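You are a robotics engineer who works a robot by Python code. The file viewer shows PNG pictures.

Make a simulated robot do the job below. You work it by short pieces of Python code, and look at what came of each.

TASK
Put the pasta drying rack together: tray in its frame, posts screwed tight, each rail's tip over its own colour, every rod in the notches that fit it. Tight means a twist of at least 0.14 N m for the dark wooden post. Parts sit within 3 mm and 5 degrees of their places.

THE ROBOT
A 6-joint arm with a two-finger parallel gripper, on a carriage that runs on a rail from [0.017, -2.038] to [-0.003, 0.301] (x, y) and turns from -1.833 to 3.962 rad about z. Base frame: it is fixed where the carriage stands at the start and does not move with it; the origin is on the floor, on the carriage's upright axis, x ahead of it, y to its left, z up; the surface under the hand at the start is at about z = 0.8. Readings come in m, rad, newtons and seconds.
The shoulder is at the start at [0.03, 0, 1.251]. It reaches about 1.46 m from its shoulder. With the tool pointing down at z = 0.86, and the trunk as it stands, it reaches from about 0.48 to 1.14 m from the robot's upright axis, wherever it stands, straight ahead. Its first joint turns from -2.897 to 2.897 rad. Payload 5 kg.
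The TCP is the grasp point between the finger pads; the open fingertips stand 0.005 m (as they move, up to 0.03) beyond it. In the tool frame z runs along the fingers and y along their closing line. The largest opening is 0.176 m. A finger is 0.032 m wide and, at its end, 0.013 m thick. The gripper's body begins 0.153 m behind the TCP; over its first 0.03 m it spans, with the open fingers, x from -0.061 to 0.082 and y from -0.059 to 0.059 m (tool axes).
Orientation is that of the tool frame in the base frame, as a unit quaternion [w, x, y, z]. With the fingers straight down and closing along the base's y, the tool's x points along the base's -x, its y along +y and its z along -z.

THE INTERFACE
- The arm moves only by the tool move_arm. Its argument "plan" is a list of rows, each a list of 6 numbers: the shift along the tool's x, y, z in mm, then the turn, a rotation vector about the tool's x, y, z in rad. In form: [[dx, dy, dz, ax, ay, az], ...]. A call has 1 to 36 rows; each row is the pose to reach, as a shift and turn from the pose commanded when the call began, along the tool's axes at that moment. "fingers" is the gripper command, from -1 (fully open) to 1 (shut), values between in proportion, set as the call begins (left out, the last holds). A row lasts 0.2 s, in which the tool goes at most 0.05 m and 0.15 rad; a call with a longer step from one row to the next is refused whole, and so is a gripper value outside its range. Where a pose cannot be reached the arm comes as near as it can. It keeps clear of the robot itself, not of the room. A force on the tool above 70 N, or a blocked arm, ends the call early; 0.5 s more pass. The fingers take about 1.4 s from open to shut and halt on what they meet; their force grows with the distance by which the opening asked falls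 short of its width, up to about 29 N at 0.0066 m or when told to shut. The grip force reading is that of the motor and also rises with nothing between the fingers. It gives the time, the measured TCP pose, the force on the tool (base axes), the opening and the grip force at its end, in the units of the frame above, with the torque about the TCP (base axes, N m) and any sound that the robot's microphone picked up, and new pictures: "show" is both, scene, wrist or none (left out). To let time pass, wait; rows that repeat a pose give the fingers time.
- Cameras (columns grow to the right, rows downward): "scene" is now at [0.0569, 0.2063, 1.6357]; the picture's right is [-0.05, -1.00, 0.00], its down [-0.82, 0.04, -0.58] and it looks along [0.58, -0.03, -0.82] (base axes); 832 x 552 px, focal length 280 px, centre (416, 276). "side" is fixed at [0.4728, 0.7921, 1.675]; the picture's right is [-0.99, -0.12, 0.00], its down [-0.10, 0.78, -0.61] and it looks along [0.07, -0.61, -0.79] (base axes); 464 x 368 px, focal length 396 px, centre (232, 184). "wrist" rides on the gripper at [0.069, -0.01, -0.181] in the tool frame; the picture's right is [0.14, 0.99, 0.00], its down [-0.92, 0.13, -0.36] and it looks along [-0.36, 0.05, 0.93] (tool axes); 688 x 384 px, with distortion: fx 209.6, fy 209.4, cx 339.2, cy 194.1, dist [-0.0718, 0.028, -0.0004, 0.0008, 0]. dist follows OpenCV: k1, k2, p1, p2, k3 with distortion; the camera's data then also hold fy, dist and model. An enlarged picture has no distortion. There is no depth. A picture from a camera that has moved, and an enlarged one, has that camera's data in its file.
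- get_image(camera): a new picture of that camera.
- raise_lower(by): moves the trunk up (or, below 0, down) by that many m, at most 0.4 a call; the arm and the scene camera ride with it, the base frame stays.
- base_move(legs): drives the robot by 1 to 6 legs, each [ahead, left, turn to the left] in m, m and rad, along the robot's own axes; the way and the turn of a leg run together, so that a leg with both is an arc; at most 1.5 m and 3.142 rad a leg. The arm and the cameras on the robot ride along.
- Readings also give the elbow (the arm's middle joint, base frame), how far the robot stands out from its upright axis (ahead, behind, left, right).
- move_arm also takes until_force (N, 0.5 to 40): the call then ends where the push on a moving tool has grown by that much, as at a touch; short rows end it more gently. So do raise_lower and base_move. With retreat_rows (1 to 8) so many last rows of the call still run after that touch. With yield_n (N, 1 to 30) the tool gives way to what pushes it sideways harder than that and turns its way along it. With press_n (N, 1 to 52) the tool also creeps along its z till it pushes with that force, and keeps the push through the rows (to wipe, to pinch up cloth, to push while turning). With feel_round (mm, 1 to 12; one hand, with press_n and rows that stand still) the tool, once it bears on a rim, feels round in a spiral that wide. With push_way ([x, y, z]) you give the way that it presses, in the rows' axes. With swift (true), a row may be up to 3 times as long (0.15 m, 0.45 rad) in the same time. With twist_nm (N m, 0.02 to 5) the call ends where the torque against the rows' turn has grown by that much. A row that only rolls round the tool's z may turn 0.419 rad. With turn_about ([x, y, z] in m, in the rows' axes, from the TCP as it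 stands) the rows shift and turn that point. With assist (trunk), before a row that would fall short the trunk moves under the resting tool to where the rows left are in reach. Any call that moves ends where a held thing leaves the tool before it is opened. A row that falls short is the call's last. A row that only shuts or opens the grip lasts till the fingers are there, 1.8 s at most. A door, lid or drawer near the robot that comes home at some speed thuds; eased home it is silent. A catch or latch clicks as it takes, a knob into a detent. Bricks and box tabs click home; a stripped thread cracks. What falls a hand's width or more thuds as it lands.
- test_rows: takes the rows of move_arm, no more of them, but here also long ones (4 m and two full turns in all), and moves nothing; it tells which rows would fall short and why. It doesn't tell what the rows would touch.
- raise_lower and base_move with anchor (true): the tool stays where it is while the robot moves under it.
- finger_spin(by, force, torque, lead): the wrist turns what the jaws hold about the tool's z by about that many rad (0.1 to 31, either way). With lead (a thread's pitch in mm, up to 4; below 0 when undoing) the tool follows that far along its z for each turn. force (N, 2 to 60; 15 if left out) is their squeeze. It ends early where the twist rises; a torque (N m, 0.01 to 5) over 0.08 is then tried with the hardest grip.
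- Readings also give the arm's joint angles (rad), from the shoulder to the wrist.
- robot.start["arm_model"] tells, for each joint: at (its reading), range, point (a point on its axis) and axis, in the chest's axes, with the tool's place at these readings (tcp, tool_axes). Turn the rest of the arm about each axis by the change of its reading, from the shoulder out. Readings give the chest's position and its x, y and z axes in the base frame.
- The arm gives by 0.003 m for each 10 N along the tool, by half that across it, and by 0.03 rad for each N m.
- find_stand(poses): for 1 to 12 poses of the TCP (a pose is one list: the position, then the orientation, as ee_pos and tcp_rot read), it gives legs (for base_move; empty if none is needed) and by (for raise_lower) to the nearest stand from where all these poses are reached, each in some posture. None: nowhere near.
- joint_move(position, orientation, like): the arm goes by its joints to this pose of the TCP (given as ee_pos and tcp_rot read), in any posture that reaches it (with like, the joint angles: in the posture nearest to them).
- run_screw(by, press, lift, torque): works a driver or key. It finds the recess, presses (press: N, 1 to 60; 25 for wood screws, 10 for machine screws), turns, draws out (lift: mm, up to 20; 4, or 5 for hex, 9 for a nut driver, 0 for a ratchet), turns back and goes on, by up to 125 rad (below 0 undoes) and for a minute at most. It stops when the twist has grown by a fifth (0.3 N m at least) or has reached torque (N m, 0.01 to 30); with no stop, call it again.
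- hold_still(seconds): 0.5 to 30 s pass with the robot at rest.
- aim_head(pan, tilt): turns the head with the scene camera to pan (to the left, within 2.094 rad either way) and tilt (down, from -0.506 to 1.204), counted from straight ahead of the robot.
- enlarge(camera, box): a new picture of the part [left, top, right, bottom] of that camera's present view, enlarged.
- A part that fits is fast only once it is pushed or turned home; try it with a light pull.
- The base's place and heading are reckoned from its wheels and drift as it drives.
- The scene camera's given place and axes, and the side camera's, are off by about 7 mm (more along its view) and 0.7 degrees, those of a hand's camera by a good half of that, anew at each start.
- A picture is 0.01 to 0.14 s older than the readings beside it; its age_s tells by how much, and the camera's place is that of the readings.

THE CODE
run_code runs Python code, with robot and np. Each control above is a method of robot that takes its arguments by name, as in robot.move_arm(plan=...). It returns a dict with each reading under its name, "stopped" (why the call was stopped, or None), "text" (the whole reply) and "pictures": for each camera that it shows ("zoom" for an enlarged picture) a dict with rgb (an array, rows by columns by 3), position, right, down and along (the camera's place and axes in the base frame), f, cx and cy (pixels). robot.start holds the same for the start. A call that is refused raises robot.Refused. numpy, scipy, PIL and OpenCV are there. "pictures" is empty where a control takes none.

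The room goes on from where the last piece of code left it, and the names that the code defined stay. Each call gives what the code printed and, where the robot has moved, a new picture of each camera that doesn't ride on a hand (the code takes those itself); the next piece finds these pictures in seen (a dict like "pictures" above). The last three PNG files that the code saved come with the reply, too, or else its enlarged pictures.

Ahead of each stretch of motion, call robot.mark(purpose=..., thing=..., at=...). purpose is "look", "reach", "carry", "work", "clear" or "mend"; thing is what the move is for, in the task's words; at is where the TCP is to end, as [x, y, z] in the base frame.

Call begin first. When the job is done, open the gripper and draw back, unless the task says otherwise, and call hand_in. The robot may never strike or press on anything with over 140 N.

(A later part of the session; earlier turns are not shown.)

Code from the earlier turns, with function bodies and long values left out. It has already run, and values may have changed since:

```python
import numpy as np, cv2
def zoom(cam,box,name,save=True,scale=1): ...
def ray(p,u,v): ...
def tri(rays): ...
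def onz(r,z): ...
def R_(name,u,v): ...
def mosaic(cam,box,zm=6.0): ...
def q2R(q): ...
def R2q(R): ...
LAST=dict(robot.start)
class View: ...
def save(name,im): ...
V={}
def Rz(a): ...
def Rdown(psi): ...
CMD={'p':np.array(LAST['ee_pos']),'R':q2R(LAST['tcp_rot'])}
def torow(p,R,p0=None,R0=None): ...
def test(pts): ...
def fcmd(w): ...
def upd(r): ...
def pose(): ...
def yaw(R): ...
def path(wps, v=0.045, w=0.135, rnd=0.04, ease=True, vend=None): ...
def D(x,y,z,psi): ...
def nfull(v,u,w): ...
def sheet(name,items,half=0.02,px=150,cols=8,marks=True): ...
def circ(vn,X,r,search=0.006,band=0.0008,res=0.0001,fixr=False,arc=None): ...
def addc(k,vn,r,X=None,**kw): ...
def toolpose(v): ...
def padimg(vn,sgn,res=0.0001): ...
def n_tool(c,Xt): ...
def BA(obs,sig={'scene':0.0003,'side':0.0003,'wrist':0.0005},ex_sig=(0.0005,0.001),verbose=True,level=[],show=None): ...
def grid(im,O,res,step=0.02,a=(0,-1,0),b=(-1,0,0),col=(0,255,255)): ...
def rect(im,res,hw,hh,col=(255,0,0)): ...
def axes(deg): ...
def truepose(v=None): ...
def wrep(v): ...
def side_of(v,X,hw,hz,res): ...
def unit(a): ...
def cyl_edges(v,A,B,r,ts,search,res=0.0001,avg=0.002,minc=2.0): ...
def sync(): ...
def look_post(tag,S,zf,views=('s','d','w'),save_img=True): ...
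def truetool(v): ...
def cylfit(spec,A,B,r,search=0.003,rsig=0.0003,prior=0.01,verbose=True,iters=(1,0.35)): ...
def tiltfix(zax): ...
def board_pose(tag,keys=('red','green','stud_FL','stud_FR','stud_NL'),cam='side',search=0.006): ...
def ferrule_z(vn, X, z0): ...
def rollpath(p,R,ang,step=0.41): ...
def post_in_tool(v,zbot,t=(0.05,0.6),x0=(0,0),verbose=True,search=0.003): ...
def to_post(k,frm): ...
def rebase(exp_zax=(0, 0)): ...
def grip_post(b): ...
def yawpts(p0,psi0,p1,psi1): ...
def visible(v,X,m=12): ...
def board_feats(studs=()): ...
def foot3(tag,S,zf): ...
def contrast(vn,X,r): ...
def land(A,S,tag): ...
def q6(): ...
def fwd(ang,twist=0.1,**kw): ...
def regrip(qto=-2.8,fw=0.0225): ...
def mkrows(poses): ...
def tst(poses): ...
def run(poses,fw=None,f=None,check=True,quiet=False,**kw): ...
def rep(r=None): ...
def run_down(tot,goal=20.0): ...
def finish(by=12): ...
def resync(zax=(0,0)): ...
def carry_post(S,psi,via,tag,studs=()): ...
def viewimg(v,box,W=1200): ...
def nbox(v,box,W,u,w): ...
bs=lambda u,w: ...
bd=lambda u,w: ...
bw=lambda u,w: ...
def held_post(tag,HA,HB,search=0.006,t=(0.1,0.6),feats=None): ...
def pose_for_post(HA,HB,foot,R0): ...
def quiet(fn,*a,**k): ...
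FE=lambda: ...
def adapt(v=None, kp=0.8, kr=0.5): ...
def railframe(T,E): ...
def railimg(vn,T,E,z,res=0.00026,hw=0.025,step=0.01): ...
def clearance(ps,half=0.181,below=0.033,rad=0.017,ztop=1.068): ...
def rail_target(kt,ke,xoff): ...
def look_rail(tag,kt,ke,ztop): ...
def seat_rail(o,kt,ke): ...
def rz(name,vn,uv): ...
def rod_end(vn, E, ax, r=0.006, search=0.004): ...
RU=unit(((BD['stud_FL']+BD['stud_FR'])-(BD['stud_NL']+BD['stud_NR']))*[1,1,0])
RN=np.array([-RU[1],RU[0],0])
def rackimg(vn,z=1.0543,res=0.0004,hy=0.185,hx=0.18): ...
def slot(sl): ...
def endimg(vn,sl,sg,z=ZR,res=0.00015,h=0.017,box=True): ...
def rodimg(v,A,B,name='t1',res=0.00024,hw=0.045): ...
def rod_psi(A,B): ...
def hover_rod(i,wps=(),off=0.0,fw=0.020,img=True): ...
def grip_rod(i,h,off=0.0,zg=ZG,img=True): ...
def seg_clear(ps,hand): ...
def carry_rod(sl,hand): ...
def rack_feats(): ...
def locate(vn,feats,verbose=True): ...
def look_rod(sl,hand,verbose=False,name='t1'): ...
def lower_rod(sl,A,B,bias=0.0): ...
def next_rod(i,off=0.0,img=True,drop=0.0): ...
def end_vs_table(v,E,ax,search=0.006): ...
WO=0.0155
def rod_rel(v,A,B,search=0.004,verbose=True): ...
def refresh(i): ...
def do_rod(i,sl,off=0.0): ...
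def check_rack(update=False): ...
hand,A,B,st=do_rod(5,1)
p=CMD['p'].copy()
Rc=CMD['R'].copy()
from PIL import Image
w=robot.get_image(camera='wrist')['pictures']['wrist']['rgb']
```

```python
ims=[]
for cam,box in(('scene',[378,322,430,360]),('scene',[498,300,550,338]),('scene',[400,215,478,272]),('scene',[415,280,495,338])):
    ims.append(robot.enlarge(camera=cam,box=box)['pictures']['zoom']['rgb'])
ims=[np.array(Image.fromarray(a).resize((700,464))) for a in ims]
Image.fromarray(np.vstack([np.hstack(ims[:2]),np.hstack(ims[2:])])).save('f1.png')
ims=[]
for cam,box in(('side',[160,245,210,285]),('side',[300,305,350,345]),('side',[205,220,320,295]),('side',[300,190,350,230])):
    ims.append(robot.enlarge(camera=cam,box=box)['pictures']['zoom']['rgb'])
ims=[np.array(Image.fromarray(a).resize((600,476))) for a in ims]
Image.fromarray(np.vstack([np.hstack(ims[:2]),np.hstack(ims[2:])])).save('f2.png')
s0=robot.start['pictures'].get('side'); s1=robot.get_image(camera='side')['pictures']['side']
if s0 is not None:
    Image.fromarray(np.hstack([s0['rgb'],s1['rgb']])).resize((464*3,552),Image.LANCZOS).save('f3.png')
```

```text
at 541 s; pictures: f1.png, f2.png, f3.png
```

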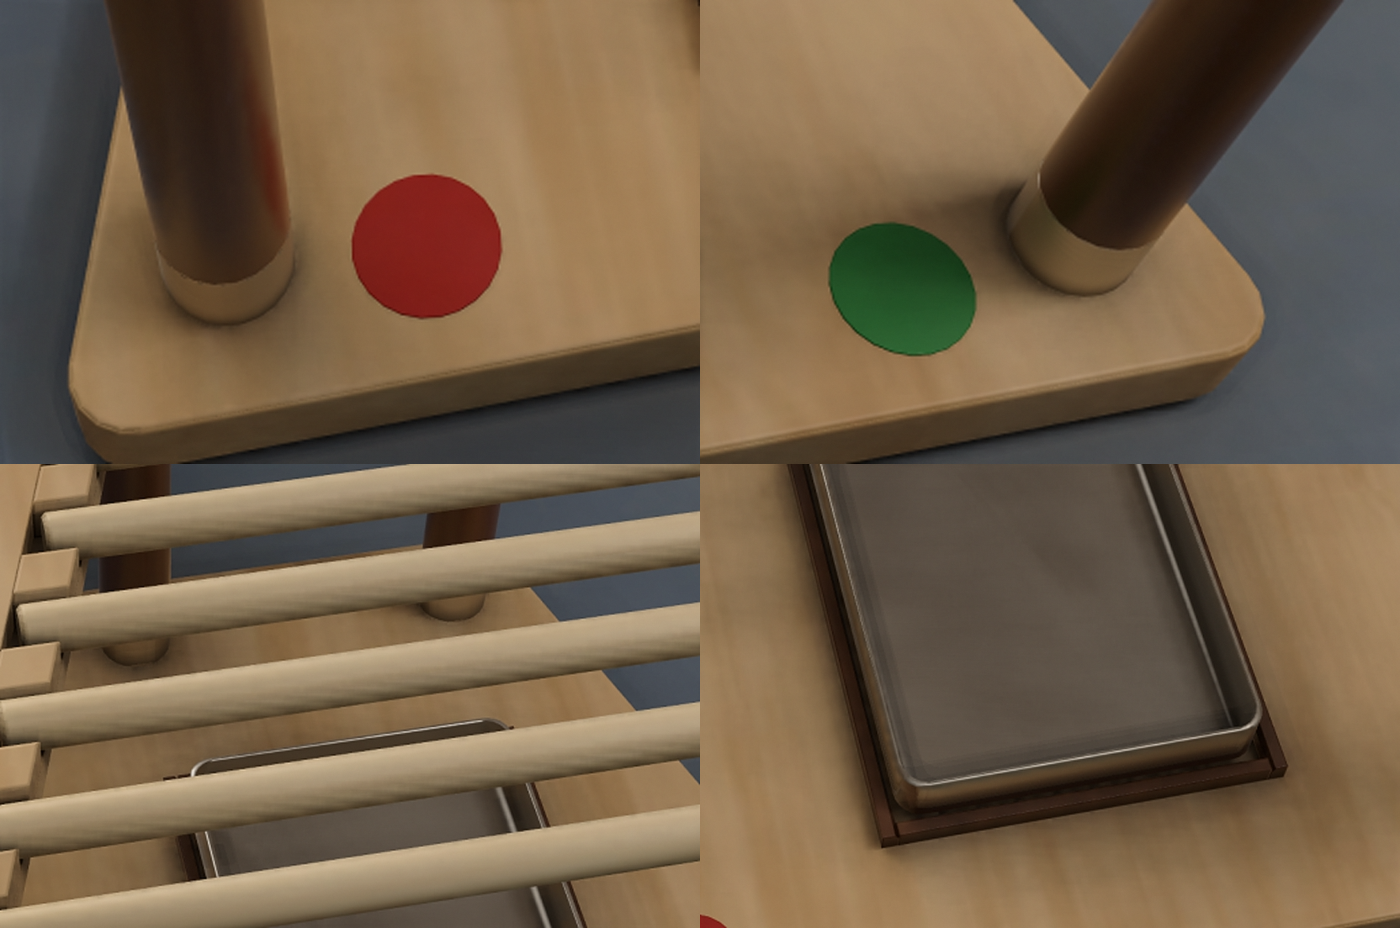

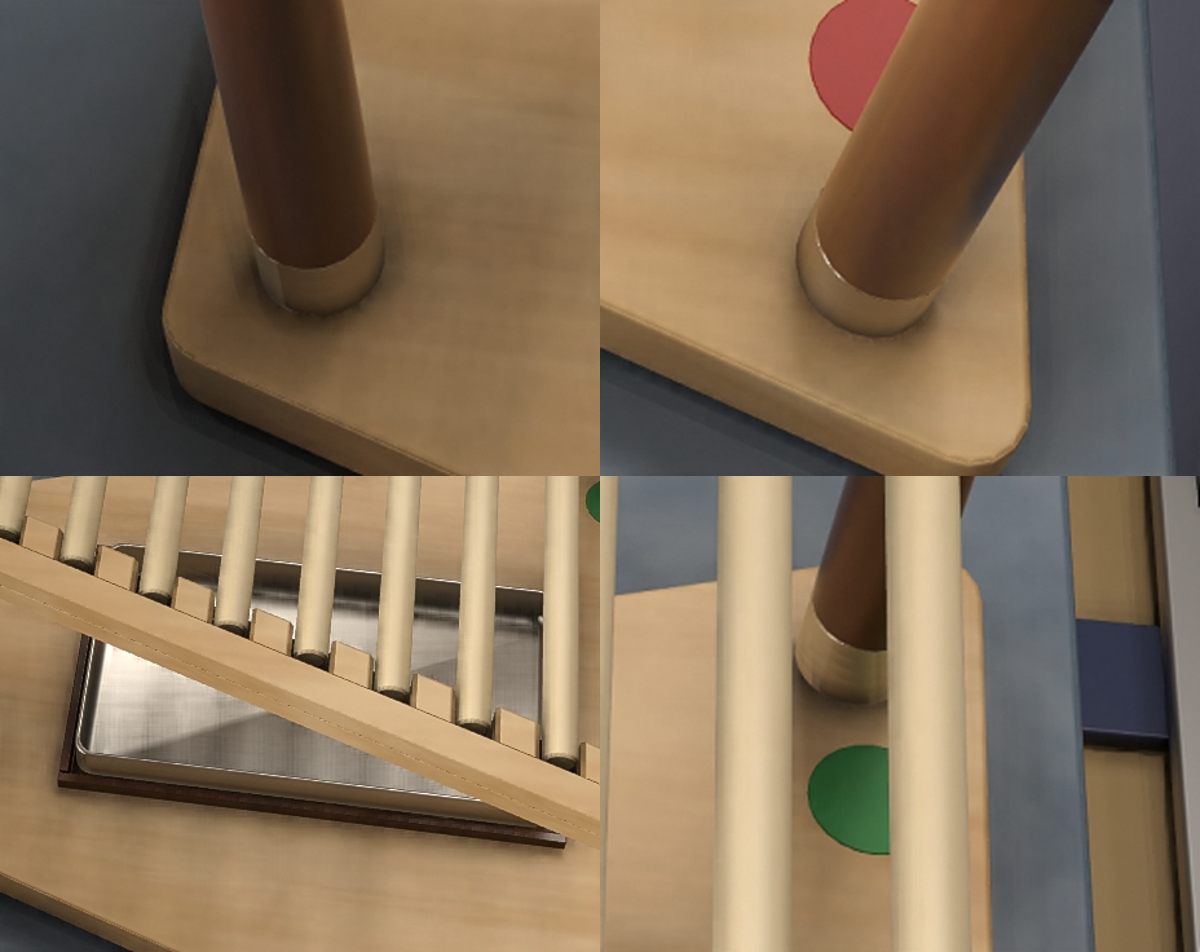

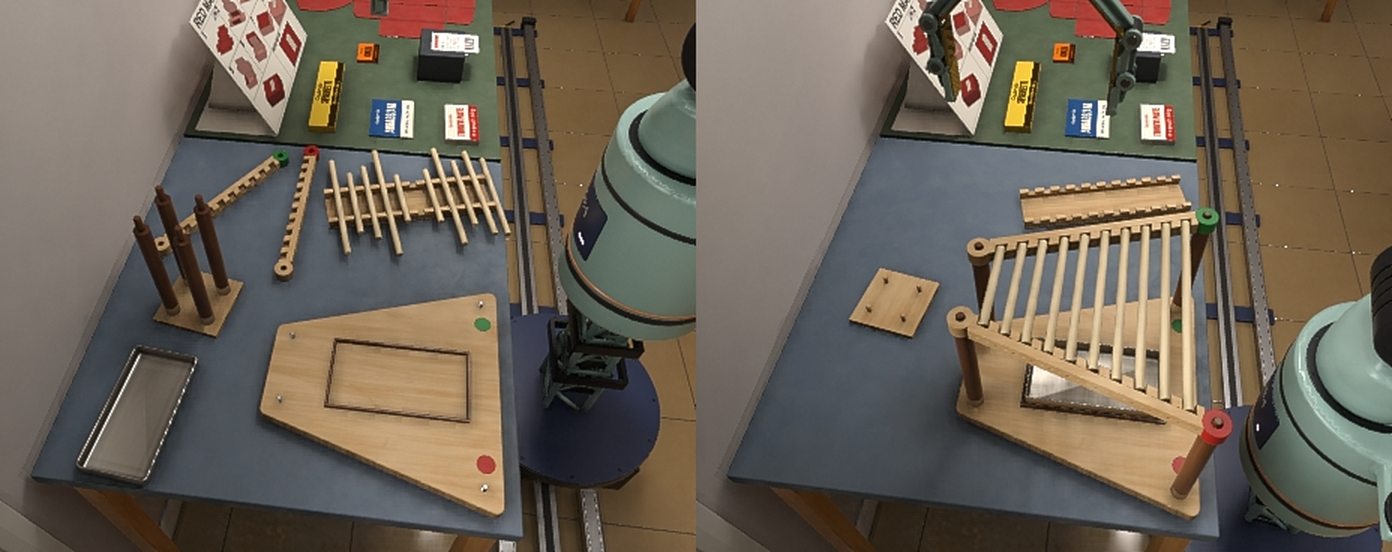

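Request:
hand_in()

```text
Handed in.
```

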